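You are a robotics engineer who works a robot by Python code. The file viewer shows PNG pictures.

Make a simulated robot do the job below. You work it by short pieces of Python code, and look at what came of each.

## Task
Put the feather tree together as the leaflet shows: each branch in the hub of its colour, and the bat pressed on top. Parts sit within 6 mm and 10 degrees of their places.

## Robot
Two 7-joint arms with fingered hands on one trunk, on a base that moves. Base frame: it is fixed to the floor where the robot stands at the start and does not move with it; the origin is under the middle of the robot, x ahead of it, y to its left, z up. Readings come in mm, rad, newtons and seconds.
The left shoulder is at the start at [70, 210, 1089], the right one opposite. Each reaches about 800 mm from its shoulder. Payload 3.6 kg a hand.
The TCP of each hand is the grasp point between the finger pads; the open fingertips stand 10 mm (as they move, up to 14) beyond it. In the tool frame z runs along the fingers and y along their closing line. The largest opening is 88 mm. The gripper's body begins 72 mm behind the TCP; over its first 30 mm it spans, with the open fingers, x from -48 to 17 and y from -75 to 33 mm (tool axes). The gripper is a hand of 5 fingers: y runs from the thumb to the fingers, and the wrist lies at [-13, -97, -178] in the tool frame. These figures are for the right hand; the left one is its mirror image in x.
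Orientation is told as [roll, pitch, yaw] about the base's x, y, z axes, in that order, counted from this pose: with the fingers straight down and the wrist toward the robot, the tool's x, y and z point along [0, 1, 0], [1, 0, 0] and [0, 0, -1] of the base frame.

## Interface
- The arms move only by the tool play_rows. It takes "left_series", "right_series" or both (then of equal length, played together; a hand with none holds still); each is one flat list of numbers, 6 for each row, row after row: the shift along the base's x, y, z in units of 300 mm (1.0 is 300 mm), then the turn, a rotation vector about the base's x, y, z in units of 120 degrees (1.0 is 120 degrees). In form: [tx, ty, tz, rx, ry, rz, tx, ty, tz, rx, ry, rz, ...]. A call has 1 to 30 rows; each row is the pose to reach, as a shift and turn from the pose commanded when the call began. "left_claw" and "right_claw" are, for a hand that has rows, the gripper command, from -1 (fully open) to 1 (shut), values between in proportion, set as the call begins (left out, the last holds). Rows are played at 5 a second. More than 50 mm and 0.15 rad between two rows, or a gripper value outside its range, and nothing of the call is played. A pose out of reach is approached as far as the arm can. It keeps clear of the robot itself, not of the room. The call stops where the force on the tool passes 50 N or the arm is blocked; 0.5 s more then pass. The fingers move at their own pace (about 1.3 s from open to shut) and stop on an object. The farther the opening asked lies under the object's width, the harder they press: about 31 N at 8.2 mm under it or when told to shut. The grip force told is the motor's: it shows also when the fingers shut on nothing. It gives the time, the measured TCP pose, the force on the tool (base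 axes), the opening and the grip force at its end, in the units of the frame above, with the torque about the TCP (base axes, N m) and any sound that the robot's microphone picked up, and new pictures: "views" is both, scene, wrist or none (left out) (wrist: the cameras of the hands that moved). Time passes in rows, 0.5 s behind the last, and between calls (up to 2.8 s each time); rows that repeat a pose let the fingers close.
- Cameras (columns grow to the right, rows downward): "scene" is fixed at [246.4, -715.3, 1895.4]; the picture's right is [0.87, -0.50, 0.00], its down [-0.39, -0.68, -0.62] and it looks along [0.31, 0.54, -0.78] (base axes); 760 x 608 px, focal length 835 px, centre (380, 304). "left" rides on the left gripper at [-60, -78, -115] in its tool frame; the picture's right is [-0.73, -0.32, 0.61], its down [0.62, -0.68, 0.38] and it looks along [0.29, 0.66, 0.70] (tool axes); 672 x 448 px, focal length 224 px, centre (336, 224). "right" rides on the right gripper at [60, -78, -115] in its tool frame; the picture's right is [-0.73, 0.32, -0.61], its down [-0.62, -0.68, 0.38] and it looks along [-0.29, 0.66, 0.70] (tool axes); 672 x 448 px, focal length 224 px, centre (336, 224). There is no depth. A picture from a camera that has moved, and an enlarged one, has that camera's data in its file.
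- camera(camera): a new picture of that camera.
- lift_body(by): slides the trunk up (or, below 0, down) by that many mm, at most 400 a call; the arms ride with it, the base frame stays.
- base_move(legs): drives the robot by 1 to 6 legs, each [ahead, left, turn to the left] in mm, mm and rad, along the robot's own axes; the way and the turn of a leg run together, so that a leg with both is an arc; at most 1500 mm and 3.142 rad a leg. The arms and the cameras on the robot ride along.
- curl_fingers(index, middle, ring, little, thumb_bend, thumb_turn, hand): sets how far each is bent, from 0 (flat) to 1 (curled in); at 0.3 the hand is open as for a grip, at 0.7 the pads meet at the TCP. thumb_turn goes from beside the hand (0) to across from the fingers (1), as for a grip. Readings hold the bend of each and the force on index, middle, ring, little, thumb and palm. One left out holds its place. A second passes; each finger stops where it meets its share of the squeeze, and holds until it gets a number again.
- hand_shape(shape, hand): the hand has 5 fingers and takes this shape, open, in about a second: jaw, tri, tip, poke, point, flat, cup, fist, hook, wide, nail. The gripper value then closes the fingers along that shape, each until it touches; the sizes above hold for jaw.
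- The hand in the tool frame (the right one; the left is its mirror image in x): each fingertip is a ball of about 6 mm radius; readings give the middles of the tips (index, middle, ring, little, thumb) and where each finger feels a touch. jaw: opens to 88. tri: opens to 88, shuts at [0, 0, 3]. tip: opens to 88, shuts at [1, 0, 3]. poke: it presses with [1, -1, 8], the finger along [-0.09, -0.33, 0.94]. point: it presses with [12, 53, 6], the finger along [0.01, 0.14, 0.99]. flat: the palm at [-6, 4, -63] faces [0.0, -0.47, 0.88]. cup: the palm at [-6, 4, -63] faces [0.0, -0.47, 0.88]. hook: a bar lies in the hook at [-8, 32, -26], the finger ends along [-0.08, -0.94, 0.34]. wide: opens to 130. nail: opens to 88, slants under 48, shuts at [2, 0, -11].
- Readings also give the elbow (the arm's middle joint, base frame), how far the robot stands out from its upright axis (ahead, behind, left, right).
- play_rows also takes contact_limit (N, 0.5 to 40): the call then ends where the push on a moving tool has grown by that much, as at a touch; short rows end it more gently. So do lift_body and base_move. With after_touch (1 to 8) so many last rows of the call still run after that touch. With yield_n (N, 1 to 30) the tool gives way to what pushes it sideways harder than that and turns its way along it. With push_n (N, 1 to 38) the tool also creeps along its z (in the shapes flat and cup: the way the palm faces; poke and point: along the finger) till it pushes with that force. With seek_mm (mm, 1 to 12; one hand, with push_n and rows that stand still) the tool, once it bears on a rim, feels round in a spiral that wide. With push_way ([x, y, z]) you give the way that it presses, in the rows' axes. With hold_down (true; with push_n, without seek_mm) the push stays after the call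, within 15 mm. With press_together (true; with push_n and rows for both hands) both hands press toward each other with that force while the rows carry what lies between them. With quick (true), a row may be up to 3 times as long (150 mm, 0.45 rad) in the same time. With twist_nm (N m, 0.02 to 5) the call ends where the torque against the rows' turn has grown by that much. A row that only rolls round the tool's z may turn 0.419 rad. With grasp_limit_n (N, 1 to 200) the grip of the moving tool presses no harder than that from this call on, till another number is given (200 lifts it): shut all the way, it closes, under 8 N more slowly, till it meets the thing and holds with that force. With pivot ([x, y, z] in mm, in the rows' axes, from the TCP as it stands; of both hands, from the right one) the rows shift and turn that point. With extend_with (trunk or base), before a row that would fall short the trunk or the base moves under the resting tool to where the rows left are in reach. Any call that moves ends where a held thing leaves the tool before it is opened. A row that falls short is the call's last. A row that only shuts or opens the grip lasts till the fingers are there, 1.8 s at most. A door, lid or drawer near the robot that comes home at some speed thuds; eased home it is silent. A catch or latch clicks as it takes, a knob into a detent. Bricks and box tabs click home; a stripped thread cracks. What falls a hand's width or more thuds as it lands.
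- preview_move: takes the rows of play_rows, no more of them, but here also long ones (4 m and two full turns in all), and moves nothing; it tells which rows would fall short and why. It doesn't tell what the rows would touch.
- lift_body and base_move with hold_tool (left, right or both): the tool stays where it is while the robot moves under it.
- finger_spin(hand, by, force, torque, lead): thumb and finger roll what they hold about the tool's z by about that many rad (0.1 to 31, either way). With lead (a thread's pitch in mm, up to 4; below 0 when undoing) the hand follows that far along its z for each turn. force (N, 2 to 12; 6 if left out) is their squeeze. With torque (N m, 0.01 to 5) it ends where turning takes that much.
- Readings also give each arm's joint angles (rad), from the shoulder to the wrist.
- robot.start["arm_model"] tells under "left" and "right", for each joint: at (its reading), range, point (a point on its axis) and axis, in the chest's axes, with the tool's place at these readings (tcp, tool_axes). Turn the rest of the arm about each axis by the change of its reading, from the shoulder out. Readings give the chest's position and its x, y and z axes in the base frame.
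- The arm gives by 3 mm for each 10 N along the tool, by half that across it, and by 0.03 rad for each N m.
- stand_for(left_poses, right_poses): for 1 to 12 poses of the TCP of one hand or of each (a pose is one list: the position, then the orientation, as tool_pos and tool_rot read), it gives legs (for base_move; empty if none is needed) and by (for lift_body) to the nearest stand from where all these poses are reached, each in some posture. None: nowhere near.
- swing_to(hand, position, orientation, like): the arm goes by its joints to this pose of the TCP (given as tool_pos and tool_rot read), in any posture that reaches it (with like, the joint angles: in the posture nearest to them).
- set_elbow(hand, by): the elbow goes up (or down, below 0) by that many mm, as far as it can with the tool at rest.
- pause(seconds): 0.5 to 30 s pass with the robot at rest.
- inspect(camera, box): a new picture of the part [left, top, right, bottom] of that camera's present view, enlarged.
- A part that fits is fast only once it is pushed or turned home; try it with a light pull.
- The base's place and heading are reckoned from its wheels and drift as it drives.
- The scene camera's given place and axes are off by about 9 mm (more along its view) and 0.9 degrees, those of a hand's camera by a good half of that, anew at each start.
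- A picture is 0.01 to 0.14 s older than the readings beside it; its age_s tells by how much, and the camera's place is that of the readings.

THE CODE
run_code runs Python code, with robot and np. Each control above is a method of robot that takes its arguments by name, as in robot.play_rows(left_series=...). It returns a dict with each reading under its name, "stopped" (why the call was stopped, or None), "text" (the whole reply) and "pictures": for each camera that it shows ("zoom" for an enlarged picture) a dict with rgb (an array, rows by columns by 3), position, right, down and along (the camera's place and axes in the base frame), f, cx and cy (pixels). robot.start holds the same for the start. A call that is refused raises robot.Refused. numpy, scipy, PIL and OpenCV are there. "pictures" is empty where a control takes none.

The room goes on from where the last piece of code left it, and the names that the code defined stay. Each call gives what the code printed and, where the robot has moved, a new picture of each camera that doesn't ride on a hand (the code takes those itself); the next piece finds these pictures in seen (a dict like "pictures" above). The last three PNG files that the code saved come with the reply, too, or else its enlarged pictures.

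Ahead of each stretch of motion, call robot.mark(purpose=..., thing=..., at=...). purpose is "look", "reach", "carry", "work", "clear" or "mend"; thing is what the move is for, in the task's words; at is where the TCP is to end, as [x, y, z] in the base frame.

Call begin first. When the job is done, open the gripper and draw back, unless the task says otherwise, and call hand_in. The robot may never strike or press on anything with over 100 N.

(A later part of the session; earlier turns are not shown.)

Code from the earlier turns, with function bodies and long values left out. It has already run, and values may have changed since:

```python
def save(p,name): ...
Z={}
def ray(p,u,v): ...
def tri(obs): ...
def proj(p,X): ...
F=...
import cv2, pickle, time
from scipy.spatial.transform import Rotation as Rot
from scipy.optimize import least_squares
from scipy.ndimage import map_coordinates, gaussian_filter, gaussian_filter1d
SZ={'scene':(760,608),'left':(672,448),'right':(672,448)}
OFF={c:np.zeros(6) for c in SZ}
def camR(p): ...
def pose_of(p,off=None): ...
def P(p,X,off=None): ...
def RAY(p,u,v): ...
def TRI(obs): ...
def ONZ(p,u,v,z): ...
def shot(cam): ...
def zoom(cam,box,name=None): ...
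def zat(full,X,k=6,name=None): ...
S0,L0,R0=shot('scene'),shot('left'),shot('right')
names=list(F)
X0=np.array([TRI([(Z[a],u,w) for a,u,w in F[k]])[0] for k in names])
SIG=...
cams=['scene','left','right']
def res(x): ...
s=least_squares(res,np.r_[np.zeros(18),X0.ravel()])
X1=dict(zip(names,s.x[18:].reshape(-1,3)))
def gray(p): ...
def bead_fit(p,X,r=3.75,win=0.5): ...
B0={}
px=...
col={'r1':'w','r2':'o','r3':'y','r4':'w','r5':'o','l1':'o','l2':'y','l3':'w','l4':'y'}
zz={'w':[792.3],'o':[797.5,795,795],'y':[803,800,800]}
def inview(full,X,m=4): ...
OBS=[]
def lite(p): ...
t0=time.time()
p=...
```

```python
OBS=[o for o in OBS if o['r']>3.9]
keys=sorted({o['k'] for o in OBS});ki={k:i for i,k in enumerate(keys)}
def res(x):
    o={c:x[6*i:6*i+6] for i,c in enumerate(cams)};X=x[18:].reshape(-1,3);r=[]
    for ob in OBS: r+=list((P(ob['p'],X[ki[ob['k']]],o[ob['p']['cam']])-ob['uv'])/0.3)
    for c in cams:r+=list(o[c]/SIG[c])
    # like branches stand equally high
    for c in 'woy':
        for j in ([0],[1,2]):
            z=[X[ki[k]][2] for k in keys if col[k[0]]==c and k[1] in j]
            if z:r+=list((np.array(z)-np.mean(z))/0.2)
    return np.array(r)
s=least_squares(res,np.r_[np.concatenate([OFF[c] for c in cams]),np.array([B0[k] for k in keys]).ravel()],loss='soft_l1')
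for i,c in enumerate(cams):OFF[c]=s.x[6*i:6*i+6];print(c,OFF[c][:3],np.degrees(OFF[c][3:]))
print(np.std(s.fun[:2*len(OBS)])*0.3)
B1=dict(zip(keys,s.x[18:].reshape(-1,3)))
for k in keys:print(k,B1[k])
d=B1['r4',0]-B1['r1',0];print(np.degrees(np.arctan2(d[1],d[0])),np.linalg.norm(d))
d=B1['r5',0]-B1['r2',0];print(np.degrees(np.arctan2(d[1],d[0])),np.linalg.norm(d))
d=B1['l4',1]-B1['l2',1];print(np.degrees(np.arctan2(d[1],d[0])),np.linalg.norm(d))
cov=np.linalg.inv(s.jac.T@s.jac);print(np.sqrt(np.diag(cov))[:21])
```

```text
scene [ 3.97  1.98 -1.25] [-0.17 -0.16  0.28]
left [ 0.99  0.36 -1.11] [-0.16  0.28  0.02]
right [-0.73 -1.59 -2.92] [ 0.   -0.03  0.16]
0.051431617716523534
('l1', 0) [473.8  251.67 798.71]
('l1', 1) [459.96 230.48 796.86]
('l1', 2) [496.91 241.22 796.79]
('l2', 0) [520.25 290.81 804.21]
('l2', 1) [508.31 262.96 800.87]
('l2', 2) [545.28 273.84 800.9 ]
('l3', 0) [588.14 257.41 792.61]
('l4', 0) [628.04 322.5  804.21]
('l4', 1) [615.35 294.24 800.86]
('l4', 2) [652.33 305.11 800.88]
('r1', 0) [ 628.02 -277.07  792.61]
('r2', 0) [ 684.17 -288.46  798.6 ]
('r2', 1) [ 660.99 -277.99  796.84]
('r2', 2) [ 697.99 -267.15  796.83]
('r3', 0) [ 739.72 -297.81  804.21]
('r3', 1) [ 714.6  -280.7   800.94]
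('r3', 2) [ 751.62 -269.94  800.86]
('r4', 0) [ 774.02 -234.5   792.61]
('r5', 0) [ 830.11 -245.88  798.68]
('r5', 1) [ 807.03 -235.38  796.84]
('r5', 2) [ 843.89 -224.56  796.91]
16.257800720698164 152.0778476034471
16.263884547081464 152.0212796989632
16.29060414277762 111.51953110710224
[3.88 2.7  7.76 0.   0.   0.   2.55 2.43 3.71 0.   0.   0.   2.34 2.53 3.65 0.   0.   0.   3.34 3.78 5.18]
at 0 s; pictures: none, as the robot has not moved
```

```python
TH=np.radians(16.27);EA=np.array([np.cos(TH),np.sin(TH),0]);EL=np.array([-np.sin(TH),np.cos(TH),0]);EZ=np.array([0,0,1.])
def Rz(a):return Rot.from_rotvec([0,0,a]).as_matrix()
def tf(X):return np.array([X@EA,X@EL,X[2]])
for nm,ob in {'topL':[('s1',149,128),('s2',398,368)],'topR':[('s1',119,156),('s2',363,363)],
 'rackcorner_top_near_in':[('s1',0,192),('s3',39,249)],'rack_top_near_out':[('s1',157,317),('s3',207,310),('s2',519,329)],
 'rack_bot_out':[('s1',147,417),('s3',160,358)],'bar_end_top':[('s3',292,232),('s2',443,273)],'hole_corner':[('s1',109,180),('s3',126,217),('s2',394,389)],
 'topfar':[('s1',149,128),('s3',156,175),('s2',363,363)]}.items():
    X,e=TRI([(Z[a],u+.5,v+.5) for a,u,v in ob]);print(nm,tf(X),e)
print(tf(B1['r1',0]),tf(B1['r2',0]),tf(B1['r3',0]),tf(B1['r2',1]),tf(B1['r3',1]))
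for k in ['yh_A','yh_B','yh_C','o_h1','o_h2','w_h1','w_h2','w_h3','r_screw','l_screw','h_screw1','h_screw2']:
    X,e=TRI([(Z[a],u+.5,w+.5) for a,u,w in F[k]]);X1[k]=X;print(k,X,tf(X),e)
```

```text
topL [ 525.1  -380.16  783.79] [2.51, 2.51]
topR [ 525.91 -379.8   781.72] [2.31, 2.31]
rackcorner_top_near_in [ 513.36 -370.02  774.28] [0.02, 0.02]
rack_top_near_out [ 512.52 -395.73  777.42] [0.11, 0.19, 0.22]
rack_bot_out [ 511.95 -395.94  753.94] [0.24, 0.24]
bar_end_top [ 527.96 -403.12  782.07] [0.03, 0.03]
hole_corner [ 522.08 -379.44  777.28] [0.09, 0.16, 0.19]
topfar [ 528.06 -380.27  782.79] [0.24, 0.33, 0.21]
[ 525.24 -441.93  792.61] [ 575.96 -468.58  798.6 ] [ 626.66 -493.13  804.21] [ 556.64 -452.04  796.84] [ 607.34 -469.67  800.94]
yh_A [618.45 -60.82 857.4 ] [ 576.64 -231.65  857.4 ] [0.36, 0.11, 0.27]
yh_B [647.55 -67.49 858.46] [ 602.7  -246.21  858.46] [0.08, 0.76, 0.83]
yh_C [638.21 -38.25 857.67] [ 601.93 -215.52  857.67] [0.56, 0.14, 0.61]
o_h1 [893.76 -58.84 829.49] [ 841.48 -306.89  829.49] [0.01, 0.01]
o_h2 [901.42 -87.59 830.08] [ 840.78 -336.63  830.08] [0.19, 0.19]
w_h1 [ 931.32 -127.05  829.7 ] [ 858.43 -382.89  829.7 ] [0.1, 0.1]
w_h2 [ 909.93 -148.95  830.24] [ 831.76 -397.91  830.24] [0.17, 0.17]
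w_h3 [ 939.43 -155.58  830.07] [ 858.22 -412.54  830.07] [0.03, 0.03]
r_screw [ 587.   -227.12  756.03] [ 499.86 -382.48  756.03] [0.1, 0.22, 0.11]
l_screw [473.73 162.38 754.92] [500.25  23.15 754.92] [0.07, 0.07]
h_screw1 [896.72 -39.71 755.55] [ 849.68 -289.35  755.55] [0.19, 0.19]
h_screw2 [ 957.37 -247.86  755.65] [ 849.59 -506.16  755.65] [0.14, 0.14]
at 0 s; pictures: none, as the robot has not moved
```

```python
AM=robot.start['arm_model']
T0=np.array([[0,1,0],[1,0,0],[0,0,-1.]]).T
def rodr(ax,a):
    K=np.array([[0,-ax[2],ax[1]],[ax[2],0,-ax[0]],[-ax[1],ax[0],0]]);return np.eye(3)+np.sin(a)*K+(1-np.cos(a))*K@K
MM={h:dict(at=np.array(m['at']),rg=np.array(m['range']),pt=np.array(m['point']),ax=np.array(m['axis'])/np.linalg.norm(m['axis'],axis=1)[:,None],tcp=np.array(m['tcp']),R=np.array(m['tool_axes']).T) for h,m in AM.items()}
def FK(h,q):
    m=MM[h];R=np.eye(3);t=np.zeros(3);ps=[];axs=[]
    for i in range(7):
        ps.append(R@m['pt'][i]+t);axs.append(R@m['ax'][i])
        Ri=rodr(m['ax'][i],q[i]-m['at'][i]);t=R@(m['pt'][i]-Ri@m['pt'][i])+t;R=R@Ri
    return R@m['tcp']+t,R@m['R'],np.array(ps),np.array(axs)
def IK(h,p,R,q0,it=80,ns=0.15):
    m=MM[h];q=np.array(q0,float);lo,hi=m['rg'].T
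    for k in range(it):
        x,Rr,ps,axs=FK(h,q);e=np.r_[(p-x)/300,Rot.from_matrix(R@Rr.T).as_rotvec()]
        J=np.r_[np.cross(axs,x-ps).T/300,axs.T];Ji=J.T@np.linalg.inv(J@J.T+1e-4*np.eye(6))
        dq=Ji@e
        if k<it-8:
            g=np.exp(-(q-lo)/.25)-np.exp(-(hi-q)/.25);dq=dq+(np.eye(7)-Ji@J)@g*ns*4
        elif np.linalg.norm(e)<1e-4:break
        dq*=min(1,0.4/np.abs(dq).max());q=np.clip(q+dq,lo,hi)
    x,Rr,ps,axs=FK(h,q);err=np.linalg.norm(p-x)+300*np.linalg.norm(Rot.from_matrix(R@Rr.T).as_rotvec())
    return q,err,np.minimum(q-lo,hi-q).min(),ps[3]
# tool axes for a branch that points along azimuth d, rising by el
def Rbranch(h,d,rev=False,el=np.radians(13),roll=0):
    b=np.array([np.cos(d)*np.cos(el),np.sin(d)*np.cos(el),np.sin(el)])
    x=(-b if h=='right' else b)*(-1 if rev else 1)
    z=-EZ+x*x[2];z/=np.linalg.norm(z);y=np.cross(z,x)
    R=np.c_[x,y,z]
    return R@rodr([1,0,0],roll)
rad=np.radians
C=np.array([593.8,-231.1,0])
def bpose(h,hole,d,rev=False,roll=0):
    return np.array(hole)+np.array([35*np.cos(d),35*np.sin(d),11]),Rbranch(h,d,rev,roll=roll)
def hole(z,d):return C+[17.5*np.cos(d),17.5*np.sin(d),z]
PO={}
for nm,h,a in [('r1','right',525),('r5','right',728)]:PO[nm]=(h,*bpose(h,[a,-383,777],rad(-90)))
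for nm,h,a in [('l1','left',525),('l4','left',693)]:PO[nm]=(h,*bpose(h,[a,23,777],rad(90)))
for nm,h,z,d in [('y-60','right',858,-58.5),('y60','left',858,61.5),('y180','left',858,181.5),('o120','left',931,121.5),('o-120','right',931,-118.5),('o0','right',931,1.5),('w60','left',1004,61.5),('w-60','right',1004,-58.5),('w180','right',1004,181.5)]:
    PO[nm]=(h,*bpose(h,hole(z,rad(d)),rad(d)))
PO['ohub']=('right',np.array([850,-322,820.]),T0);PO['bat']=('right',np.array([850,-480,785.]),T0);PO['top']=('right',C+[0,0,1060],T0)
qR=MM['right']['at'];qL=qR*[1,1,-1,1,-1,1,-1]
print(FK('left',qL)[0],FK('right',qR)[0])
seeds={'right':[qR,np.array([0.5,1.2,0.8,1.5,1.0,-0.8,0.]),MM['left']['at']*[1,1,-1,1,-1,1,-1]]}
seeds['left']=[s*np.array([1,1,-1,1,-1,1,-1]) for s in seeds['right']]
def evalstand(a,l,hd,z,keys=None,sd=(0,)):
    out={}
    for nm,(h,p,R) in PO.items():
        if keys and nm not in keys:continue
        pc=Rz(-hd)@(p-[a+3,l,z]);Rc=Rz(-hd)@R;best=(-1,None)
        for i in sd:
            q,err,mg,el=IK(h,pc,Rc,seeds[h][i],50)
            v=mg if err<2 else -min(err/100,.99)
            if v>best[0]:best=(v,q)
        out[nm]=best
    return out
for a in (160,220):
  for z in (1100,1200,1300,1400):
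    o=evalstand(a,-200,0,z);print(a,z,' '.join(f"{k}:{v[0]:.2f}" for k,v in o.items()))
```

```text
[484.87 318.21 -64.08] [ 491.2 -276.6  -44.3]
160 1100 r1:0.00 r5:-0.72 l1:0.00 l4:0.00 y-60:-0.17 y60:-0.99 y180:-0.99 o120:-0.99 o-120:-0.99 o0:0.00 w60:-0.81 w-60:0.04 w180:-0.99 ohub:-0.99 bat:-0.99 top:-0.63
160 1200 r1:-0.99 r5:-0.99 l1:-0.99 l4:-0.99 y-60:-0.99 y60:-0.99 y180:-0.99 o120:-0.99 o-120:-0.99 o0:-0.99 w60:-0.99 w-60:-0.05 w180:-0.99 ohub:-0.99 bat:-0.99 top:-0.74
160 1300 r1:-0.99 r5:-0.99 l1:-0.99 l4:-0.99 y-60:-0.99 y60:-0.99 y180:-0.99 o120:-0.99 o-120:-0.99 o0:-0.99 w60:-0.99 w-60:-0.95 w180:-0.99 ohub:-0.99 bat:-0.99 top:-0.99
160 1400 r1:-0.99 r5:-0.99 l1:-0.99 l4:-0.99 y-60:-0.99 y60:-0.99 y180:-0.99 o120:-0.99 o-120:-0.99 o0:-0.99 w60:-0.99 w-60:-0.99 w180:-0.99 ohub:-0.99 bat:-0.99 top:-0.99
220 1100 r1:-0.99 r5:-0.10 l1:-0.99 l4:0.05 y-60:-0.16 y60:-0.99 y180:-0.99 o120:-0.99 o-120:-0.99 o0:0.06 w60:-0.76 w-60:0.06 w180:-0.99 ohub:-0.99 bat:-0.73 top:-0.58
220 1200 r1:-0.99 r5:-0.99 l1:-0.99 l4:-0.99 y-60:-0.99 y60:-0.99 y180:-0.99 o120:-0.99 o-120:-0.99 o0:-0.20 w60:-0.99 w-60:-0.04 w180:-0.99 ohub:-0.99 bat:-0.99 top:-0.83
220 1300 r1:-0.99 r5:-0.99 l1:-0.99 l4:-0.99 y-60:-0.99 y60:-0.99 y180:-0.99 o120:-0.99 o-120:-0.99 o0:-0.99 w60:-0.99 w-60:-0.96 w180:-0.99 ohub:-0.99 bat:-0.99 top:-0.99
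220 1400 r1:-0.99 r5:-0.99 l1:-0.99 l4:-0.99 y-60:-0.99 y60:-0.99 y180:-0.99 o120:-0.99 o-120:-0.99 o0:-0.99 w60:-0.99 w-60:-0.99 w180:-0.99 ohub:-0.99 bat:-0.99 top:-0.99
at 0 s; pictures: none, as the robot has not moved
```

```python
def IK(h,p,R,q0,it=60,ns=0.08):
    m=MM[h];q=np.array(q0,float);lo,hi=m['rg'].T
    for k in range(it):
        x,Rr,ps,axs=FK(h,q);e=np.r_[(p-x)/300,Rot.from_matrix(R@Rr.T).as_rotvec()]
        J=np.r_[np.cross(axs,x-ps).T/300,axs.T];free=np.ones(7)
        for rep in range(2):
            Jf=J*free;Ji=Jf.T@np.linalg.inv(Jf@Jf.T+1e-3*np.eye(6));dq=Ji@e
            if k<it-10 and free.all() and ns:
                n=np.linalg.svd(J)[2][-1]
                g=np.exp(-(q-lo)/.25)-np.exp(-(hi-q)/.25);dq=dq+n*np.clip((n@g)*0.3/(np.abs(g).max()+.05),-ns,ns)
            hit=((q<=lo+1e-6)&(dq<0))|((q>=hi-1e-6)&(dq>0))
            if not hit.any():break
            free[hit]=0
        if (k>=it-10 or not ns) and np.linalg.norm(e)<2e-4:break
        dq*=min(1,0.3/max(1e-9,np.abs(dq).max()));q=np.clip(q+dq,lo,hi)
    x,Rr,ps,axs=FK(h,q);err=np.linalg.norm(p-x)+300*np.linalg.norm(Rot.from_matrix(R@Rr.T).as_rotvec())
    return q,err,np.minimum(q-lo,hi-q).min(),ps[3]
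print(FK('left',qR)[:2])
sd=[qR,MM['left']['at'],np.array([0.5,1.2,0.3,1.5,1.6,-0.8,0.])]
seeds={'right':sd,'left':sd}
for a in (160,220):
  for z in (1100,1200,1300,1400):
    o=evalstand(a,-200,0,z,sd=(0,2));print(a,z,' '.join(f"{k}:{v[0]:.2f}" for k,v in o.items()))
```

```text
(array([491.05, 277.47, -44.46]), array([[-0.,  1.,  0.],
       [ 1.,  0., -0.],
       [-0.,  0., -1.]]))
160 1100 r1:0.00 r5:0.32 l1:0.00 l4:0.27 y-60:0.29 y60:0.34 y180:-0.99 o120:-0.99 o-120:-0.99 o0:0.61 w60:-0.31 w-60:0.04 w180:-0.99 ohub:0.54 bat:0.68 top:-0.23
160 1200 r1:0.14 r5:0.31 l1:0.15 l4:0.31 y-60:0.26 y60:0.26 y180:-0.99 o120:0.16 o-120:0.17 o0:0.67 w60:0.37 w-60:0.27 w180:-0.99 ohub:0.64 bat:0.69 top:-0.28
160 1300 r1:0.41 r5:0.49 l1:0.45 l4:0.49 y-60:0.29 y60:0.16 y180:-0.07 o120:0.08 o-120:0.09 o0:0.76 w60:0.29 w-60:0.31 w180:-0.99 ohub:-0.14 bat:-0.52 top:0.27
160 1400 r1:0.62 r5:0.49 l1:0.68 l4:0.79 y-60:0.56 y60:0.46 y180:-0.23 o120:-0.13 o-120:0.05 o0:0.84 w60:0.06 w-60:0.23 w180:-0.99 ohub:-0.88 bat:-0.97 top:0.17
220 1100 r1:-0.58 r5:0.22 l1:-0.50 l4:0.16 y-60:0.08 y60:0.20 y180:-0.99 o120:-0.99 o-120:-0.99 o0:0.39 w60:-0.29 w-60:0.06 w180:-0.99 ohub:0.47 bat:0.63 top:-0.23
220 1200 r1:0.12 r5:0.16 l1:0.12 l4:0.19 y-60:0.15 y60:0.17 y180:-0.99 o120:-0.99 o-120:-0.99 o0:0.42 w60:-0.53 w-60:0.00 w180:-0.99 ohub:0.54 bat:0.76 top:-0.35
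220 1300 r1:0.45 r5:0.39 l1:0.48 l4:0.43 y-60:0.20 y60:0.17 y180:-0.99 o120:0.07 o-120:0.07 o0:0.57 w60:0.22 w-60:0.14 w180:-0.99 ohub:0.69 bat:0.70 top:0.12
220 1400 r1:0.63 r5:0.71 l1:0.68 l4:0.72 y-60:0.51 y60:0.43 y180:-0.99 o120:-0.06 o-120:0.07 o0:0.83 w60:0.07 w-60:0.06 w180:-0.99 ohub:-0.27 bat:-0.46 top:0.09
at 0 s; pictures: none, as the robot has not moved
```

```python
def best_ik(h,p,R,stand,sds=None,it=45):
    a,l,hd,z=stand;pc=Rz(-hd)@(p-[a+3,l,z]);Rc=Rz(-hd)@R;best=(-1,None,None)
    for s0 in (sds or [sd[0],sd[2]]):
        q,err,mg,el=IK(h,pc,Rc,s0,it)
        v=mg if err<2 else -min(err/100,.99)
        if v>best[0]:best=(v,q,el)
    return best
def row(st,items):
    return ' '.join(f"{nm}:{best_ik(h,*pr,st)[0]:5.2f}" for nm,h,pr in items)
for roll in (0,15,30):
  rl=rad(-roll)
  print('roll',roll,'wrist offset',(Rbranch('right',rad(-90),roll=rl)@[-13,-97,-178]))
  items=[('Rrev r1','right',bpose('right',[525,-383,777],rad(-90),True,rl)),('Rrev r3','right',bpose('right',[627,-383,777],rad(-90),True,rl)),
   ('Rrev l2','right',bpose('right',[581,23,777],rad(90),True,rl)),('Lrev r1','left',bpose('left',[525,-383,777],rad(-90),True,rl)),('Lrev r4','left',bpose('left',[677,-383,777],rad(-90),True,rl)),
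   ('Rrev y180','right',bpose('right',hole(858,rad(181.5)),rad(181.5),True,rl)),('Lrev w180','left',bpose('left',hole(1004,rad(181.5)),rad(181.5),True,rl)),
   ('L y180','left',bpose('left',hole(858,rad(181.5)),rad(181.5),False,rl)),('R w180','right',bpose('right',hole(1004,rad(181.5)),rad(181.5),False,rl)),
   ('L o120','left',bpose('left',hole(931,rad(121.5)),rad(121.5),False,rl)),('R o-120','right',bpose('right',hole(931,rad(-118.5)),rad(-118.5),False,rl))]
  for st in [(190,-200,0,1200),(190,-200,0,1300),(190,-200,0,1400)]:
    print(st,row(st,items))
```

```text
roll 0 wrist offset [-97.    27.37 176.36]
(190, -200, 0, 1200) Rrev r1:-0.88 Rrev r3:-0.16 Rrev l2: 0.05 Lrev r1: 0.07 Lrev r4: 0.14 Rrev y180: 0.55 Lrev w180: 0.47 L y180:-0.99 R w180:-0.99 L o120: 0.17 R o-120: 0.19
(190, -200, 0, 1300) Rrev r1:-0.39 Rrev r3:-0.11 Rrev l2:-0.31 Lrev r1: 0.14 Lrev r4:-0.12 Rrev y180: 0.69 Lrev w180: 0.54 L y180:-0.99 R w180:-0.99 L o120: 0.08 R o-120: 0.08
(190, -200, 0, 1400) Rrev r1:-0.22 Rrev r3:-0.64 Rrev l2:-0.68 Lrev r1:-0.15 Lrev r4:-0.72 Rrev y180: 0.71 Lrev w180: 0.70 L y180:-0.99 R w180:-0.99 L o120:-0.10 R o-120: 0.06
roll 15 wrist offset [-139.76   20.36  145.99]
(190, -200, 0, 1200) Rrev r1:-0.42 Rrev r3:-0.49 Rrev l2: 0.00 Lrev r1: 0.09 Lrev r4: 0.11 Rrev y180: 0.56 Lrev w180: 0.39 L y180:-0.99 R w180:-0.99 L o120: 0.00 R o-120: 0.07
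(190, -200, 0, 1300) Rrev r1:-0.11 Rrev r3:-0.74 Rrev l2:-0.52 Lrev r1: 0.09 Lrev r4:-0.17 Rrev y180: 0.73 Lrev w180: 0.50 L y180:-0.99 R w180:-0.99 L o120:-0.15 R o-120: 0.06
(190, -200, 0, 1400) Rrev r1:-0.50 Rrev r3:-0.99 Rrev l2:-0.87 Lrev r1:-0.34 Lrev r4:-0.80 Rrev y180: 0.67 Lrev w180: 0.72 L y180:-0.94 R w180:-0.99 L o120: 0.04 R o-120: 0.17
roll 30 wrist offset [-173.     11.1   105.87]
(190, -200, 0, 1200) Rrev r1:-0.99 Rrev r3:-0.99 Rrev l2:-0.03 Lrev r1: 0.08 Lrev r4: 0.05 Rrev y180: 0.62 Lrev w180: 0.34 L y180:-0.99 R w180:-0.99 L o120:-0.10 R o-120: 0.07
(190, -200, 0, 1300) Rrev r1:-0.76 Rrev r3:-0.99 Rrev l2:-0.75 Lrev r1: 0.00 Lrev r4:-0.42 Rrev y180: 0.61 Lrev w180: 0.50 L y180:-0.99 R w180:-0.99 L o120: 0.04 R o-120: 0.18
(190, -200, 0, 1400) Rrev r1:-0.99 Rrev r3:-0.99 Rrev l2:-0.99 Lrev r1:-0.73 Lrev r4:-0.99 Rrev y180: 0.48 Lrev w180: 0.77 L y180:-0.99 R w180:-0.99 L o120: 0.08 R o-120: 0.24
at 0 s; pictures: none, as the robot has not moved
```

```python
# analytic-like scan over the elbow's swivel: wrist point is fixed by the pose, so solve 4 joints + 3 joints
def arm_solutions(h,pc,Rc,nsw=48):
    m=MM[h];lo,hi=m['rg'].T;W0=m['pt'][5];S=m['pt'][1]
    wt=m['R'].T@(W0-m['tcp']);W=pc+Rc@wt;D=np.linalg.norm(W-S)
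    q4s=np.linspace(lo[3],hi[3],200)
    if 'd4' not in m:m['d4']=np.array([np.linalg.norm(rodr(m['ax'][3],q-m['at'][3])@(W0-m['pt'][3])+m['pt'][3]-S) for q in q4s])
    d4=m['d4'];i0=d4.argmax()
    if D>d4[i0] or D<d4[-1]:return []
    q4=np.interp(-D,-d4[i0:],q4s[i0:]);R4=rodr(m['ax'][3],q4-m['at'][3]);v=R4@(W0-m['pt'][3])+m['pt'][3]-S
    u=(W-S)/D;Ra=Rot.align_vectors([u],[v/np.linalg.norm(v)])[0].as_matrix();out=[]
    for sw in np.linspace(-np.pi,np.pi,nsw,endpoint=False):
        Rs=rodr(u,sw)@Ra
        for a in three(m['ax'][:3],Rs):
            qa=wrap(a+m['at'][:3],lo[:3],hi[:3])
            if qa is None:continue
            Rw=(Rs@R4).T@Rc@m['R'].T
            for b in three(m['ax'][4:],Rw):
                qb=wrap(b+m['at'][4:],lo[4:],hi[4:])
                if qb is None:continue
                q=np.r_[qa,q4,qb];out.append((np.minimum(q-lo,hi-q).min(),q,Rs@(m['pt'][3]-S)+S))
    return out
def wrap(q,lo,hi):
    mid=(lo+hi)/2;q=(q-mid+np.pi)%(2*np.pi)-np.pi+mid
    return q if ((q>=lo)&(q<=hi)).all() else None
def sp1(k,p,q):
    p=p-k*(k@p);q=q-k*(k@q);return np.arctan2(k@np.cross(p,q),p@q)
def three(ax,R):
    a,b,c=ax;t=R@c
    # a.(Rb c)=a.t
    A=a@(c-b*(b@c));B=a@np.cross(b,c);Cc=a@t-(a@b)*(b@c);n=np.hypot(A,B)
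    if abs(Cc)>n:return []
    out=[]
    for sg in (1,-1):
        q2=np.arctan2(B,A)+sg*np.arccos(Cc/n);R2=rodr(b,q2);q1=sp1(a,R2@c,t);R3=(rodr(a,q1)@R2).T@R
        out.append(np.array([q1,q2,sp1(c,b,R3@b)]))
    return out
def best_ik(h,p,R,stand,nsw=36):
    a,l,hd,z=stand;s=arm_solutions(h,Rz(-hd)@(p-[a+3,l,z]),Rz(-hd)@R,nsw)
    return max(s,key=lambda t:t[0]) if s else (-1,None,None)
print(best_ik('right',MM['right']['tcp'],MM['right']['R'],(-3,0,0,0)))
for roll in (0,15,30):
  rl=rad(roll)
  print('roll',roll,'wrist offset',(Rbranch('right',rad(-90),roll=rl)@[-13,-97,-178]))
  items=[('Rrev r1','right',bpose('right',[525,-383,777],rad(-90),True,rl)),('Rrev r3','right',bpose('right',[627,-383,777],rad(-90),True,rl)),
   ('Rrev l2','right',bpose('right',[581,23,777],rad(90),True,rl)),('Lrev r1','left',bpose('left',[525,-383,777],rad(-90),True,rl)),('Lrev r4','left',bpose('left',[677,-383,777],rad(-90),True,rl)),
   ('Rrev y180','right',bpose('right',hole(858,rad(181.5)),rad(181.5),True,rl)),('Lrev w180','left',bpose('left',hole(1004,rad(181.5)),rad(181.5),True,rl)),
   ('L y180','left',bpose('left',hole(858,rad(181.5)),rad(181.5),False,rl)),('R w180','right',bpose('right',hole(1004,rad(181.5)),rad(181.5),False,rl)),
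   ('L o120','left',bpose('left',hole(931,rad(121.5)),rad(121.5),False,rl)),('R o-120','right',bpose('right',hole(931,rad(-118.5)),rad(-118.5),False,rl))]
  for st in [(190,-200,0,1200),(190,-200,0,1300),(190,-200,0,1400)]:
    print(st,row(st,items))
```

```text
(np.float64(0.3768780585329723), array([-0.45,  2.09,  0.67,  2.05,  1.56, -1.04,  0.9 ]), array([ 161.12, -466.54,  142.98]))
roll 0 wrist offset [-97.    27.37 176.36]
(190, -200, 0, 1200) Rrev r1: 0.14 Rrev r3: 0.04 Rrev l2: 0.07 Lrev r1: 0.08 Lrev r4: 0.14 Rrev y180: 0.55 Lrev w180: 0.47 L y180:-1.00 R w180: 0.06 L o120: 0.16 R o-120: 0.14
(190, -200, 0, 1300) Rrev r1: 0.22 Rrev r3: 0.09 Rrev l2:-1.00 Lrev r1: 0.17 Lrev r4:-1.00 Rrev y180: 0.72 Lrev w180: 0.54 L y180:-1.00 R w180: 0.12 L o120: 0.11 R o-120: 0.05
(190, -200, 0, 1400) Rrev r1: 0.20 Rrev r3:-1.00 Rrev l2:-1.00 Lrev r1:-1.00 Lrev r4:-1.00 Rrev y180: 0.77 Lrev w180: 0.71 L y180:-1.00 R w180: 0.05 L o120: 0.04 R o-120: 0.01
roll 15 wrist offset [-47.63  31.66 194.91]
(190, -200, 0, 1200) Rrev r1: 0.18 Rrev r3: 0.18 Rrev l2: 0.07 Lrev r1: 0.17 Lrev r4: 0.10 Rrev y180: 0.50 Lrev w180: 0.56 L y180: 0.19 R w180: 0.20 L o120: 0.24 R o-120: 0.19
(190, -200, 0, 1300) Rrev r1: 0.30 Rrev r3: 0.27 Rrev l2:-1.00 Lrev r1: 0.18 Lrev r4:-1.00 Rrev y180: 0.56 Lrev w180: 0.53 L y180: 0.20 R w180: 0.18 L o120: 0.21 R o-120: 0.17
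(190, -200, 0, 1400) Rrev r1: 0.38 Rrev r3: 0.28 Rrev l2:-1.00 Lrev r1:-1.00 Lrev r4:-1.00 Rrev y180: 0.65 Lrev w180: 0.59 L y180: 0.17 R w180: 0.20 L o120: 0.18 R o-120: 0.15
roll 30 wrist offset [  5.    32.92 200.38]
(190, -200, 0, 1200) Rrev r1: 0.24 Rrev r3: 0.22 Rrev l2: 0.01 Lrev r1: 0.21 Lrev r4:-1.00 Rrev y180: 0.39 Lrev w180: 0.41 L y180: 0.36 R w180: 0.28 L o120: 0.30 R o-120: 0.23
(190, -200, 0, 1300) Rrev r1: 0.26 Rrev r3: 0.36 Rrev l2:-1.00 Lrev r1: 0.14 Lrev r4:-1.00 Rrev y180: 0.41 Lrev w180: 0.42 L y180: 0.33 R w180: 0.30 L o120: 0.23 R o-120: 0.22
(190, -200, 0, 1400) Rrev r1: 0.42 Rrev r3: 0.44 Rrev l2:-1.00 Lrev r1:-1.00 Lrev r4:-1.00 Rrev y180: 0.49 Lrev w180: 0.45 L y180: 0.38 R w180: 0.32 L o120: 0.25 R o-120: 0.25
at 0 s; pictures: none, as the robot has not moved
```

```python
def fam(h,p,R,stand):
    a,l,hd,z=stand;s=arm_solutions(h,Rz(-hd)@(p-[a+3,l,z]),Rz(-hd)@R,120);o={}
    for mg,q,el in s:
        k=(int(q[5]>0),int(q[2]<-0.9))
        if k not in o or mg>o[k][0]:o[k]=(mg,q,el)
    return o
for roll in (10,25):
  rl=rad(roll);st=(190,-200,0,1300);print('roll',roll)
  items=[('R r1','right',bpose('right',[525,-383,777],rad(-90),False,rl)),('L l2','left',bpose('left',[581,23,777],rad(90),False,rl)),
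   ('Rrev r1','right',bpose('right',[525,-383,777],rad(-90),True,rl)),('Lrev r1','left',bpose('left',[525,-383,777],rad(-90),True,rl)),
   ('Rrev y180','right',bpose('right',hole(858,rad(181.5)),rad(181.5),True,rl)),('Lrev w180','left',bpose('left',hole(1004,rad(181.5)),rad(181.5),True,rl)),
   ('L y180','left',bpose('left',hole(858,rad(181.5)),rad(181.5),False,rl)),('R y180','right',bpose('right',hole(858,rad(181.5)),rad(181.5),False,rl)),('R w180','right',bpose('right',hole(1004,rad(181.5)),rad(181.5),False,rl)),
   ('L y-60','left',bpose('left',hole(858,rad(-58.5)),rad(-58.5),False,rl)),('L y60','left',bpose('left',hole(858,rad(61.5)),rad(61.5),False,rl)),
   ('R o120','right',bpose('right',hole(931,rad(121.5)),rad(121.5),False,rl)),('R w60','right',bpose('right',hole(1004,rad(61.5)),rad(61.5),False,rl)),
   ('L o120','left',bpose('left',hole(931,rad(121.5)),rad(121.5),False,rl)),('R o-120','right',bpose('right',hole(931,rad(-118.5)),rad(-118.5),False,rl))]
  for nm,h,pr in items:
    for k,v in sorted(fam(h,*pr,st).items()):print(f'{nm:10s}',k,f'{v[0]:.2f}',v[1],v[2].round())
```

```text
roll 10
R r1       (0, 0) 0.32 [-0.4  -0.07 -0.02  1.97 -0.3  -1.1  -0.01] [ -24. -188. -293.]
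R r1       (0, 1) 0.20 [ 1.14  0.73 -2.31  1.97  0.21 -1.22  1.9 ] [ 280. -398. -119.]
R r1       (1, 0) 0.04 [-0.38 -0.33  0.16  1.97  2.82  1.02  2.84] [ -14. -116. -282.]
L l2       (0, 0) 0.30 [-0.2  -0.1   0.13  1.83 -0.21 -1.11 -0.18] [  34.  184. -305.]
L l2       (0, 1) 0.37 [ 1.09  0.84 -2.13  1.83  0.27 -1.05  1.66] [ 258.  424. -115.]
L l2       (1, 1) 0.02 [ 1.34  0.68 -2.5   1.83 -2.84  0.98 -1.2 ] [305. 390. -80.]
Rrev r1    (0, 1) 0.29 [ 1.24  0.51 -2.27  1.55  1.62 -1.13 -2.03] [ 325. -340. -107.]
Rrev r1    (1, 1) 0.29 [ 1.24  0.51 -2.27  1.55 -1.52  1.13  1.11] [ 325. -340. -107.]
Lrev r1    (0, 0) 0.02 [ 0.07 -0.38 -0.9   1.13 -0.47 -1.05  1.1 ] [ 106.   75. -274.]
Lrev r1    (0, 1) 0.18 [ 0.55 -0.22 -1.57  1.13  0.07 -1.15  1.66] [ 220.  116. -250.]
Lrev r1    (1, 0) 0.02 [ 0.07 -0.38 -0.9   1.13  2.67  1.05 -2.04] [ 106.   75. -274.]
Lrev r1    (1, 1) 0.12 [ 0.85 -0.28 -1.99  1.13 -2.74  1.08 -1.14] [ 275.  100. -198.]
Rrev y180  (0, 1) 0.66 [ 1.19  0.53 -1.91  1.72  1.59 -0.76 -0.47] [ 323. -341. -111.]
Rrev y180  (1, 1) 0.37 [ 1.39  0.44 -2.18  1.72 -1.35  0.56  2.63] [ 347. -319.  -67.]
Lrev w180  (0, 1) 0.60 [ 1.58  0.41 -1.91  1.92  1.76 -0.8  -0.13] [360. 307.  -6.]
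Lrev w180  (1, 1) 0.26 [ 1.92  0.21 -2.3   1.92 -0.88  0.44  2.72] [360. 255.  86.]
L y180     (0, 1) 0.04 [ 1.59 -0.34 -2.5   1.37  2.09 -1.16  2.96] [351.  91. -18.]
L y180     (1, 1) 0.13 [ 1.52 -0.27 -2.39  1.37 -1.19  1.25 -0.14] [356. 110. -35.]
R y180     (0, 1) 0.02 [ 1.65 -0.2  -2.55  1.58  1.97 -1.06  2.97] [ 365. -132.    0.]
R y180     (1, 1) 0.17 [ 1.53 -0.06 -2.37  1.58 -1.38  1.24 -0.11] [ 371. -171.  -31.]
R w180     (0, 1) 0.13 [ 2.11 -0.16 -2.44  1.86  2.26 -1.11  2.86] [ 336. -142.  136.]
R w180     (1, 1) 0.20 [ 2.03 -0.07 -2.35  1.86 -1.    1.22 -0.2 ] [ 350. -167.  116.]
L y-60     (0, 1) 0.52 [ 1.24  0.12 -1.91  1.25  1.9  -0.87 -1.71] [ 356.  220. -108.]
L y-60     (1, 1) 0.52 [ 1.24  0.12 -1.91  1.25 -1.24  0.87  1.43] [ 356.  220. -108.]
L y60      (0, 0) 0.09 [-0.05 -0.3  -0.37  1.78 -0.41 -1.33 -0.26] [  81.  110. -291.]
L y60      (0, 1) 0.33 [ 1.42  0.21 -2.23  1.78  0.63 -1.08  1.51] [366. 251. -63.]
L y60      (1, 0) 0.09 [-0.05 -0.3  -0.37  1.78  2.73  1.33  2.88] [  81.  110. -291.]
L y60      (1, 1) 0.33 [ 1.42  0.21 -2.23  1.78 -2.51  1.08 -1.63] [366. 251. -63.]
R o120     (0, 1) 0.28 [ 1.68  0.03 -2.28  1.52  2.3  -1.12 -2.67] [ 375. -197.   14.]
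R o120     (1, 1) 0.28 [ 1.68  0.03 -2.28  1.52 -0.84  1.12  0.47] [ 375. -197.   14.]
R w60      (0, 1) 0.52 [ 1.69  0.35 -2.03  1.67  2.19 -0.9  -1.71] [ 364. -289.   24.]
R w60      (1, 1) 0.52 [ 1.69  0.35 -2.03  1.67 -0.95  0.9   1.43] [ 364. -289.   24.]
L o120     (0, 1) 0.19 [ 1.8  -0.14 -2.36  1.85  1.45 -1.23  2.46] [365. 147.  50.]
L o120     (1, 1) 0.19 [ 1.8  -0.14 -2.36  1.85 -1.69  1.23 -0.68] [365. 147.  50.]
R o-120    (0, 1) 0.16 [ 1.79  0.07 -2.39  2.02  1.25 -1.25  2.44] [ 372. -213.   48.]
R o-120    (1, 1) 0.16 [ 1.79  0.07 -2.39  2.02 -1.89  1.25 -0.7 ] [ 372. -213.   48.]
roll 25
R r1       (0, 0) 0.08 [-0.21 -0.32  0.18  1.87 -0.44 -1.34 -0.27] [  35. -117. -292.]
R r1       (0, 1) 0.31 [ 1.17  0.72 -2.22  1.87  0.61 -1.1   1.64] [ 288. -395. -111.]
R r1       (1, 0) 0.08 [-0.21 -0.32  0.18  1.87  2.71  1.34  2.88] [  35. -117. -292.]
R r1       (1, 1) 0.31 [ 1.17  0.72 -2.22  1.87 -2.53  1.1  -1.5 ] [ 288. -395. -111.]
L l2       (0, 0) 0.09 [ 0.02 -0.31  0.36  1.7  -0.43 -1.33 -0.39] [ 101.  125. -294.]
L l2       (0, 1) 0.41 [ 1.16  0.78 -2.1   1.7   0.72 -1.    1.38] [ 277.  409. -107.]
L l2       (1, 0) 0.09 [ 0.02 -0.31  0.36  1.7   2.71  1.33  2.75] [ 101.  125. -294.]
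L l2       (1, 1) 0.41 [ 1.16  0.78 -2.1   1.7  -2.42  1.   -1.76] [ 277.  409. -107.]
Rrev r1    (0, 1) 0.32 [ 1.21  0.6  -2.24  1.76  1.18 -1.09 -1.73] [ 310. -364. -111.]
Rrev r1    (1, 1) 0.32 [ 1.21  0.6  -2.24  1.76 -1.96  1.09  1.41] [ 310. -364. -111.]
Lrev r1    (0, 0) 0.01 [ 0.25 -0.39 -0.89  1.02 -0.09 -1.18  0.98] [ 153.   74. -262.]
Lrev r1    (0, 1) 0.16 [ 0.65 -0.24 -1.55  1.02  0.49 -1.09  1.46] [ 246.  109. -230.]
Lrev r1    (1, 1) 0.16 [ 0.65 -0.24 -1.55  1.02 -2.65  1.09 -1.69] [ 246.  109. -230.]
Rrev y180  (0, 1) 0.51 [ 1.31  0.35 -2.04  1.66  1.56 -0.91 -0.29] [ 352. -289.  -87.]
Rrev y180  (1, 1) 0.20 [ 1.54  0.19 -2.35  1.66 -1.31  0.63  2.8 ] [ 372. -248.  -30.]
Lrev w180  (0, 1) 0.51 [ 1.74  0.18 -2.05  1.79  1.93 -0.9  -0.12] [371. 241.  40.]
Lrev w180  (1, 1) 0.22 [ 2.   -0.01 -2.35  1.79 -0.76  0.62  2.75] [354. 188. 110.]
L y180     (0, 1) 0.04 [ 1.66 -0.22 -2.52  1.56  2.08 -0.83  2.96] [364. 128.   5.]
L y180     (1, 1) 0.30 [ 1.46 -0.01 -2.24  1.56 -1.42  1.12 -0.07] [370. 185. -49.]
R y180     (0, 1) 0.03 [ 1.68 -0.03 -2.54  1.72  1.88 -0.82  2.97] [ 374. -184.   10.]
R y180     (1, 1) 0.29 [ 1.5   0.17 -2.28  1.72 -1.53  1.09 -0.11] [ 371. -240.  -40.]
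R w180     (0, 1) 0.14 [ 2.1   0.05 -2.43  1.98  2.18 -0.92  2.85] [ 344. -205.  137.]
R w180     (1, 1) 0.30 [ 1.95  0.2  -2.26  1.98 -1.17  1.11 -0.16] [ 358. -248.   96.]
L y-60     (0, 1) 0.51 [ 1.23  0.11 -1.9   1.42  1.4  -0.89 -1.27] [ 355.  217. -111.]
L y-60     (1, 1) 0.51 [ 1.23  0.11 -1.9   1.42 -1.74  0.89  1.88] [ 355.  217. -111.]
L y60      (0, 1) 0.35 [ 1.44  0.12 -2.2   1.59  1.06 -1.06  1.23] [370. 224. -55.]
L y60      (1, 1) 0.35 [ 1.44  0.12 -2.2   1.59 -2.08  1.06 -1.91] [370. 224. -55.]
R o120     (0, 1) 0.42 [ 1.61  0.22 -2.15  1.78  1.86 -0.96 -2.35] [ 372. -253.   -1.]
R o120     (1, 1) 0.42 [ 1.61  0.22 -2.15  1.78 -1.29  0.96  0.79] [ 372. -253.   -1.]
R w60      (0, 1) 0.53 [ 1.7   0.33 -2.    1.83  1.74 -0.88 -1.27] [ 365. -284.   29.]
R w60      (1, 1) 0.53 [ 1.7   0.33 -2.    1.83 -1.4   0.88  1.87] [ 365. -284.   29.]
L o120     (0, 1) 0.27 [ 1.75  0.03 -2.3   1.79  1.59 -1.14  2.22] [373. 197.  37.]
L o120     (1, 1) 0.27 [ 1.75  0.03 -2.3   1.79 -1.55  1.14 -0.92] [373. 197.  37.]
R o-120    (0, 1) 0.23 [ 1.73  0.25 -2.3   1.93  1.42 -1.18  2.15] [ 369. -266.   30.]
R o-120    (1, 1) 0.23 [ 1.73  0.25 -2.3   1.93 -1.72  1.18 -0.99] [ 369. -266.   30.]
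at 0 s; pictures: none, as the robot has not moved
```

```python
def famm(h,p,R,stand,which='B',nsw=40):
    a,l,hd,z=stand;s=arm_solutions(h,Rz(-hd)@(p-[a+3,l,z]),Rz(-hd)@R,nsw)
    s=[t for t in s if t[1][5]<0 and ((t[1][1]<1.57) if which=='B' else (t[1][1]>1.57))]
    return max(s,key=lambda t:t[0]) if s else (-1,None,None)
def items_for(rl):
    I=[('R r1','right',bpose('right',[525,-383,777],rad(-90),False,rl)),('R r5','right',bpose('right',[728,-383,777],rad(-90),False,rl)),
       ('L l1','left',bpose('left',[525,23,777],rad(90),False,rl)),('L l4','left',bpose('left',[693,23,777],rad(90),False,rl))]
    for nm,h,z,d in [('y180','right',858,181.5),('y60','left',858,61.5),('y-60','left',858,-58.5),('o120','left',931,121.5),('o-120','right',931,-118.5),('o0','right',931,1.5),('w60','left',1004,61.5),('w-60','right',1004,-58.5),('w180','right',1004,181.5)]:
        I.append((nm,h,bpose(h,hole(z,rad(d)),rad(d),False,rl)))
    I+=[('ohub','right',(np.array([850,-322,820.]),Rz(rad(30))@T0)),('bat','right',(np.array([850,-480,785.]),T0)),('top','right',(C+[0,0,1060],T0))]
    return I
t0=time.time()
for roll in (0,15):
  I=items_for(rad(roll));print('roll',roll,' '.join(f'{i[0]:>6s}' for i in I))
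  for a,l,hd in [(170,-110,-16),(170,-190,-16),(200,-30,-30),(170,-110,-30),(130,-110,-16)]:
    for z in (1250,1350):
        print((a,l,hd,z),' '.join(f'{famm(h,*pr,(a,l,rad(hd),z),nsw=30)[0]:6.2f}' for nm,h,pr in I))
print(time.time()-t0)
for nm,ob in {'leaf TR':[(S0,537,153),(L0,337,62)],'leaf BR':[(S0,463,315),(L0,438,162),(R0,219,119)],'tbl FR':[(S0,487,543),(R0,308,281)]}.items():
    X,e=TRI(ob);print(nm,tf(X),e)
for nm,(u,v,z) in {'leafBL':(294,197,754),'tbl FL':(178,276,754),'tbl BR':(666,343,754),'other tbl':(137,294,754),'leafTL':(345,44,975)}.items():print(nm,tf(ONZ(S0,u,v,z)))
for z in (150,300):print(z,ONZ(L0,575,440,z),ONZ(L0,610,410,z),ONZ(L0,672,388,z),ONZ(R0,55,415,z),ONZ(R0,0,392,z))
```

```text
roll 0   R r1   R r5   L l1   L l4   y180    y60   y-60   o120  o-120     o0    w60   w-60   w180   ohub    bat    top
(170, -110, -16, 1250)   0.38   0.69   0.29   0.30   0.06   0.20   0.55   0.11   0.12   0.67   0.27   0.42   0.03  -1.00  -1.00   0.34
(170, -110, -16, 1350)   0.66   0.38   0.50   0.53   0.02   0.31   0.49   0.04   0.07   0.71   0.22   0.53   0.06  -1.00  -1.00   0.35
(170, -190, -16, 1250)   0.31   0.57   0.29   0.44  -1.00   0.17   0.58   0.09   0.11   0.69   0.15   0.45  -1.00  -1.00  -1.00   0.38
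(170, -190, -16, 1350)   0.59   0.40   0.57   0.64  -1.00   0.35   0.55   0.06   0.10   0.64   0.16   0.45  -1.00  -1.00  -1.00   0.31
(200, -30, -30, 1250)   0.63   0.60   0.24   0.23   0.07   0.12   0.62   0.10   0.18   0.62   0.17   0.53   0.07  -1.00  -1.00   0.38
(200, -30, -30, 1350)   0.82  -1.00   0.40   0.43   0.04   0.22   0.68   0.02   0.15   0.65   0.12   0.63   0.08  -1.00  -1.00   0.43
(170, -110, -30, 1250)   0.45   0.39   0.22   0.31  -1.00   0.08   0.59   0.07   0.17   0.51   0.13   0.57  -1.00  -1.00  -1.00   0.46
(170, -110, -30, 1350)   0.66  -1.00   0.45   0.54  -1.00   0.30   0.68   0.07   0.14   0.45   0.08   0.56  -1.00  -1.00  -1.00   0.41
(130, -110, -16, 1250)   0.43   0.66   0.31   0.36   0.01   0.23   0.41   0.08   0.14   0.64   0.29   0.55   0.01  -1.00  -1.00   0.41
(130, -110, -16, 1350)   0.66  -1.00   0.51   0.57  -1.00   0.32   0.31   0.04   0.12   0.68   0.24   0.56   0.01  -1.00  -1.00   0.37
roll 15   R r1   R r5   L l1   L l4   y180    y60   y-60   o120  o-120     o0    w60   w-60   w180   ohub    bat    top
(170, -110, -16, 1250)   0.38   0.63   0.11   0.34   0.16   0.26   0.56   0.20   0.23   0.59   0.32   0.39   0.17  -1.00  -1.00   0.34
(170, -110, -16, 1350)   0.53  -1.00   0.31   0.55   0.16   0.29   0.57   0.14   0.21   0.63   0.28   0.42   0.16  -1.00  -1.00   0.35
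(170, -190, -16, 1250)   0.28   0.49   0.23   0.44   0.12   0.25   0.55   0.12   0.26   0.55   0.22   0.43   0.10  -1.00  -1.00   0.38
(170, -190, -16, 1350)   0.40  -1.00   0.38   0.65   0.11   0.32   0.60   0.15   0.24   0.53   0.23   0.40   0.13  -1.00  -1.00   0.31
(200, -30, -30, 1250)   0.48  -1.00   0.07   0.24   0.16   0.25   0.60   0.19   0.24   0.59   0.24   0.49   0.18  -1.00  -1.00   0.38
(200, -30, -30, 1350)   0.65  -1.00   0.25   0.43   0.15   0.27   0.66   0.14   0.22   0.59   0.26   0.53   0.15  -1.00  -1.00   0.43
(170, -110, -30, 1250)   0.41  -1.00   0.09   0.36   0.06   0.18   0.60   0.10   0.23   0.43   0.19   0.47   0.08  -1.00  -1.00   0.46
(170, -110, -30, 1350)   0.56  -1.00   0.33   0.56   0.04   0.25   0.66   0.15   0.21   0.39   0.16   0.48   0.07  -1.00  -1.00   0.41
(130, -110, -16, 1250)   0.43  -1.00   0.20   0.40   0.12   0.30   0.57   0.20   0.24   0.61   0.34   0.42   0.14  -1.00  -1.00   0.41
(130, -110, -16, 1350)   0.58  -1.00   0.30   0.60   0.13   0.35   0.49   0.17   0.24   0.61   0.30   0.46   0.11  -1.00  -1.00   0.37
3.9884560108184814
leaf TR [ 914.92 -251.84 1020.07] [2.5, 2.5]
leaf BR [ 767.27 -252.37  750.8 ] [0.4, 2.82, 2.67]
tbl FR [ 486.06 -540.21  747.06] [6.26, 6.26]
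leafBL [761.07 170.66 754.  ]
tbl FL [481.93 173.82 754.  ]
tbl BR [ 954.15 -538.33  754.  ]
other tbl [406.47 193.14 754.  ]
leafTL [960.53 219.23 975.  ]
150 [220.58 156.67 150.  ] [250.57  36.23 150.  ] [ 250.77 -107.51  150.  ] [ 229.98 -160.14  150.  ] [235.96 -34.12 150.  ]
300 [251.58 146.67 300.  ] [277.32  43.31 300.  ] [277.5  -80.03 300.  ] [ 257.88 -168.26  300.  ] [262.97 -61.02 300.  ]
at 0 s; pictures: none, as the robot has not moved
```

```python
I=items_for(rad(15));I[-3]=('ohub','right',(np.array([850,-322,820.]),T0))
I[0]=('R r1','right',bpose('right',[525,-383,777],rad(-90),False,rad(15)))
I[1]=('R r5','right',bpose('right',[728,-383,777],rad(-90),False,rad(5)))
print(' '*24,' '.join(f'{i[0]:>6s}' for i in I))
for hd in (-8,-16,-24):
 for a in (200,240):
  for l in (-40,-100,-160):
    for z in (1300,):
        print(f'{str((a,l,hd,z)):24s}',' '.join(f'{famm(h,*pr,(a,l,rad(hd),z),nsw=40)[0]:6.2f}' for nm,h,pr in I),'| hub,bat@1200,1120',[round(float(famm(h,*pr,(a,l,rad(hd),zz),nsw=30)[0]),2) for zz in (1200,1120) for nm,h,pr in I[-3:-1]])
```

```text
R r1   R r5   L l1   L l4   y180    y60   y-60   o120  o-120     o0    w60   w-60   w180   ohub    bat    top
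(200, -40, -8, 1300)       0.57   0.81   0.14   0.35   0.14   0.25   0.20   0.06   0.12   0.64   0.25   0.36   0.14   0.24  -1.00   0.09 | hub,bat@1200,1120 [0.8, -1.0, 0.7, 0.61]
(200, -100, -8, 1300)      0.43   0.71   0.20   0.41   0.07   0.30   0.43   0.14   0.18   0.64   0.33   0.37   0.15   0.42  -1.00   0.12 | hub,bat@1200,1120 [0.75, 0.51, 0.66, 0.78]
(200, -160, -8, 1300)      0.30   0.62   0.25   0.47   0.05   0.30   0.57   0.17   0.17   0.63   0.28   0.34   0.15   0.39  -1.00   0.21 | hub,bat@1200,1120 [0.67, 0.73, 0.61, 0.77]
(240, -40, -8, 1300)       0.55   0.76   0.20   0.30   0.04   0.22   0.25   0.02   0.07   0.52   0.22   0.21   0.08   0.84  -1.00  -1.00 | hub,bat@1200,1120 [0.76, 0.7, 0.67, 0.79]
(240, -100, -8, 1300)      0.39   0.65   0.22   0.36  -1.00   0.25   0.46   0.15   0.14   0.52   0.34   0.23   0.08   0.76  -1.00  -1.00 | hub,bat@1200,1120 [0.7, 0.89, 0.62, 0.79]
(240, -160, -8, 1300)      0.24   0.54   0.29   0.42  -1.00   0.25   0.62   0.18   0.14   0.57   0.27   0.28   0.10   0.65   0.50   0.08 | hub,bat@1200,1120 [0.63, 0.85, 0.56, 0.75]
(200, -40, -16, 1300)      0.55   0.82   0.16   0.34   0.14   0.27   0.42   0.15   0.19   0.63   0.34   0.46   0.14  -1.00  -1.00   0.20 | hub,bat@1200,1120 [0.59, -1.0, 0.69, -1.0]
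(200, -100, -16, 1300)     0.45   0.72   0.21   0.40   0.15   0.27   0.60   0.18   0.21   0.64   0.28   0.41   0.21  -1.00  -1.00   0.24 | hub,bat@1200,1120 [0.52, -1.0, 0.61, 0.52]
(200, -160, -16, 1300)     0.33   0.63   0.25   0.47   0.16   0.26   0.62   0.18   0.19   0.64   0.25   0.39   0.20  -1.00  -1.00   0.32 | hub,bat@1200,1120 [0.4, -1.0, 0.5, 0.7]
(240, -40, -16, 1300)      0.53   0.76   0.21   0.29   0.11   0.23   0.44   0.12   0.15   0.64   0.32   0.33   0.16   0.50  -1.00   0.05 | hub,bat@1200,1120 [0.77, -1.0, 0.69, 0.73]
(240, -100, -16, 1300)     0.40   0.65   0.24   0.35   0.04   0.22   0.61   0.18   0.16   0.64   0.29   0.34   0.15   0.49  -1.00   0.09 | hub,bat@1200,1120 [0.68, 0.65, 0.66, 0.8]
(240, -160, -16, 1300)     0.27   0.56   0.29   0.41   0.04   0.21   0.64   0.20   0.19   0.63   0.21   0.38   0.13   0.37  -1.00   0.18 | hub,bat@1200,1120 [0.58, 0.76, 0.61, 0.76]
(200, -40, -24, 1300)      0.54   0.59   0.17   0.34   0.16   0.24   0.61   0.19   0.24   0.62   0.29   0.50   0.20  -1.00  -1.00   0.32 | hub,bat@1200,1120 [-1.0, -1.0, 0.38, -1.0]
(200, -100, -24, 1300)     0.46   0.55   0.23   0.40   0.16   0.24   0.64   0.17   0.24   0.64   0.21   0.46   0.21  -1.00  -1.00   0.35 | hub,bat@1200,1120 [-1.0, -1.0, 0.32, -1.0]
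(200, -160, -24, 1300)     0.36   0.48   0.29   0.49   0.09   0.21   0.66   0.14   0.22   0.51   0.22   0.42   0.12  -1.00  -1.00   0.37 | hub,bat@1200,1120 [-1.0, -1.0, 0.21, -1.0]
(240, -40, -24, 1300)      0.52   0.77   0.22   0.29   0.14   0.20   0.61   0.19   0.21   0.63   0.30   0.45   0.20  -1.00  -1.00   0.17 | hub,bat@1200,1120 [0.52, -1.0, 0.61, -1.0]
(240, -100, -24, 1300)     0.42   0.70   0.27   0.34   0.14   0.19   0.66   0.19   0.19   0.64   0.22   0.41   0.24  -1.00  -1.00   0.20 | hub,bat@1200,1120 [0.44, -1.0, 0.52, 0.63]
(240, -160, -24, 1300)     0.31   0.60   0.33   0.42   0.11   0.16   0.63   0.13   0.18   0.55   0.13   0.42   0.14  -1.00  -1.00   0.28 | hub,bat@1200,1120 [0.33, 0.43, 0.41, 0.62]
at 0 s; pictures: none, as the robot has not moved
```

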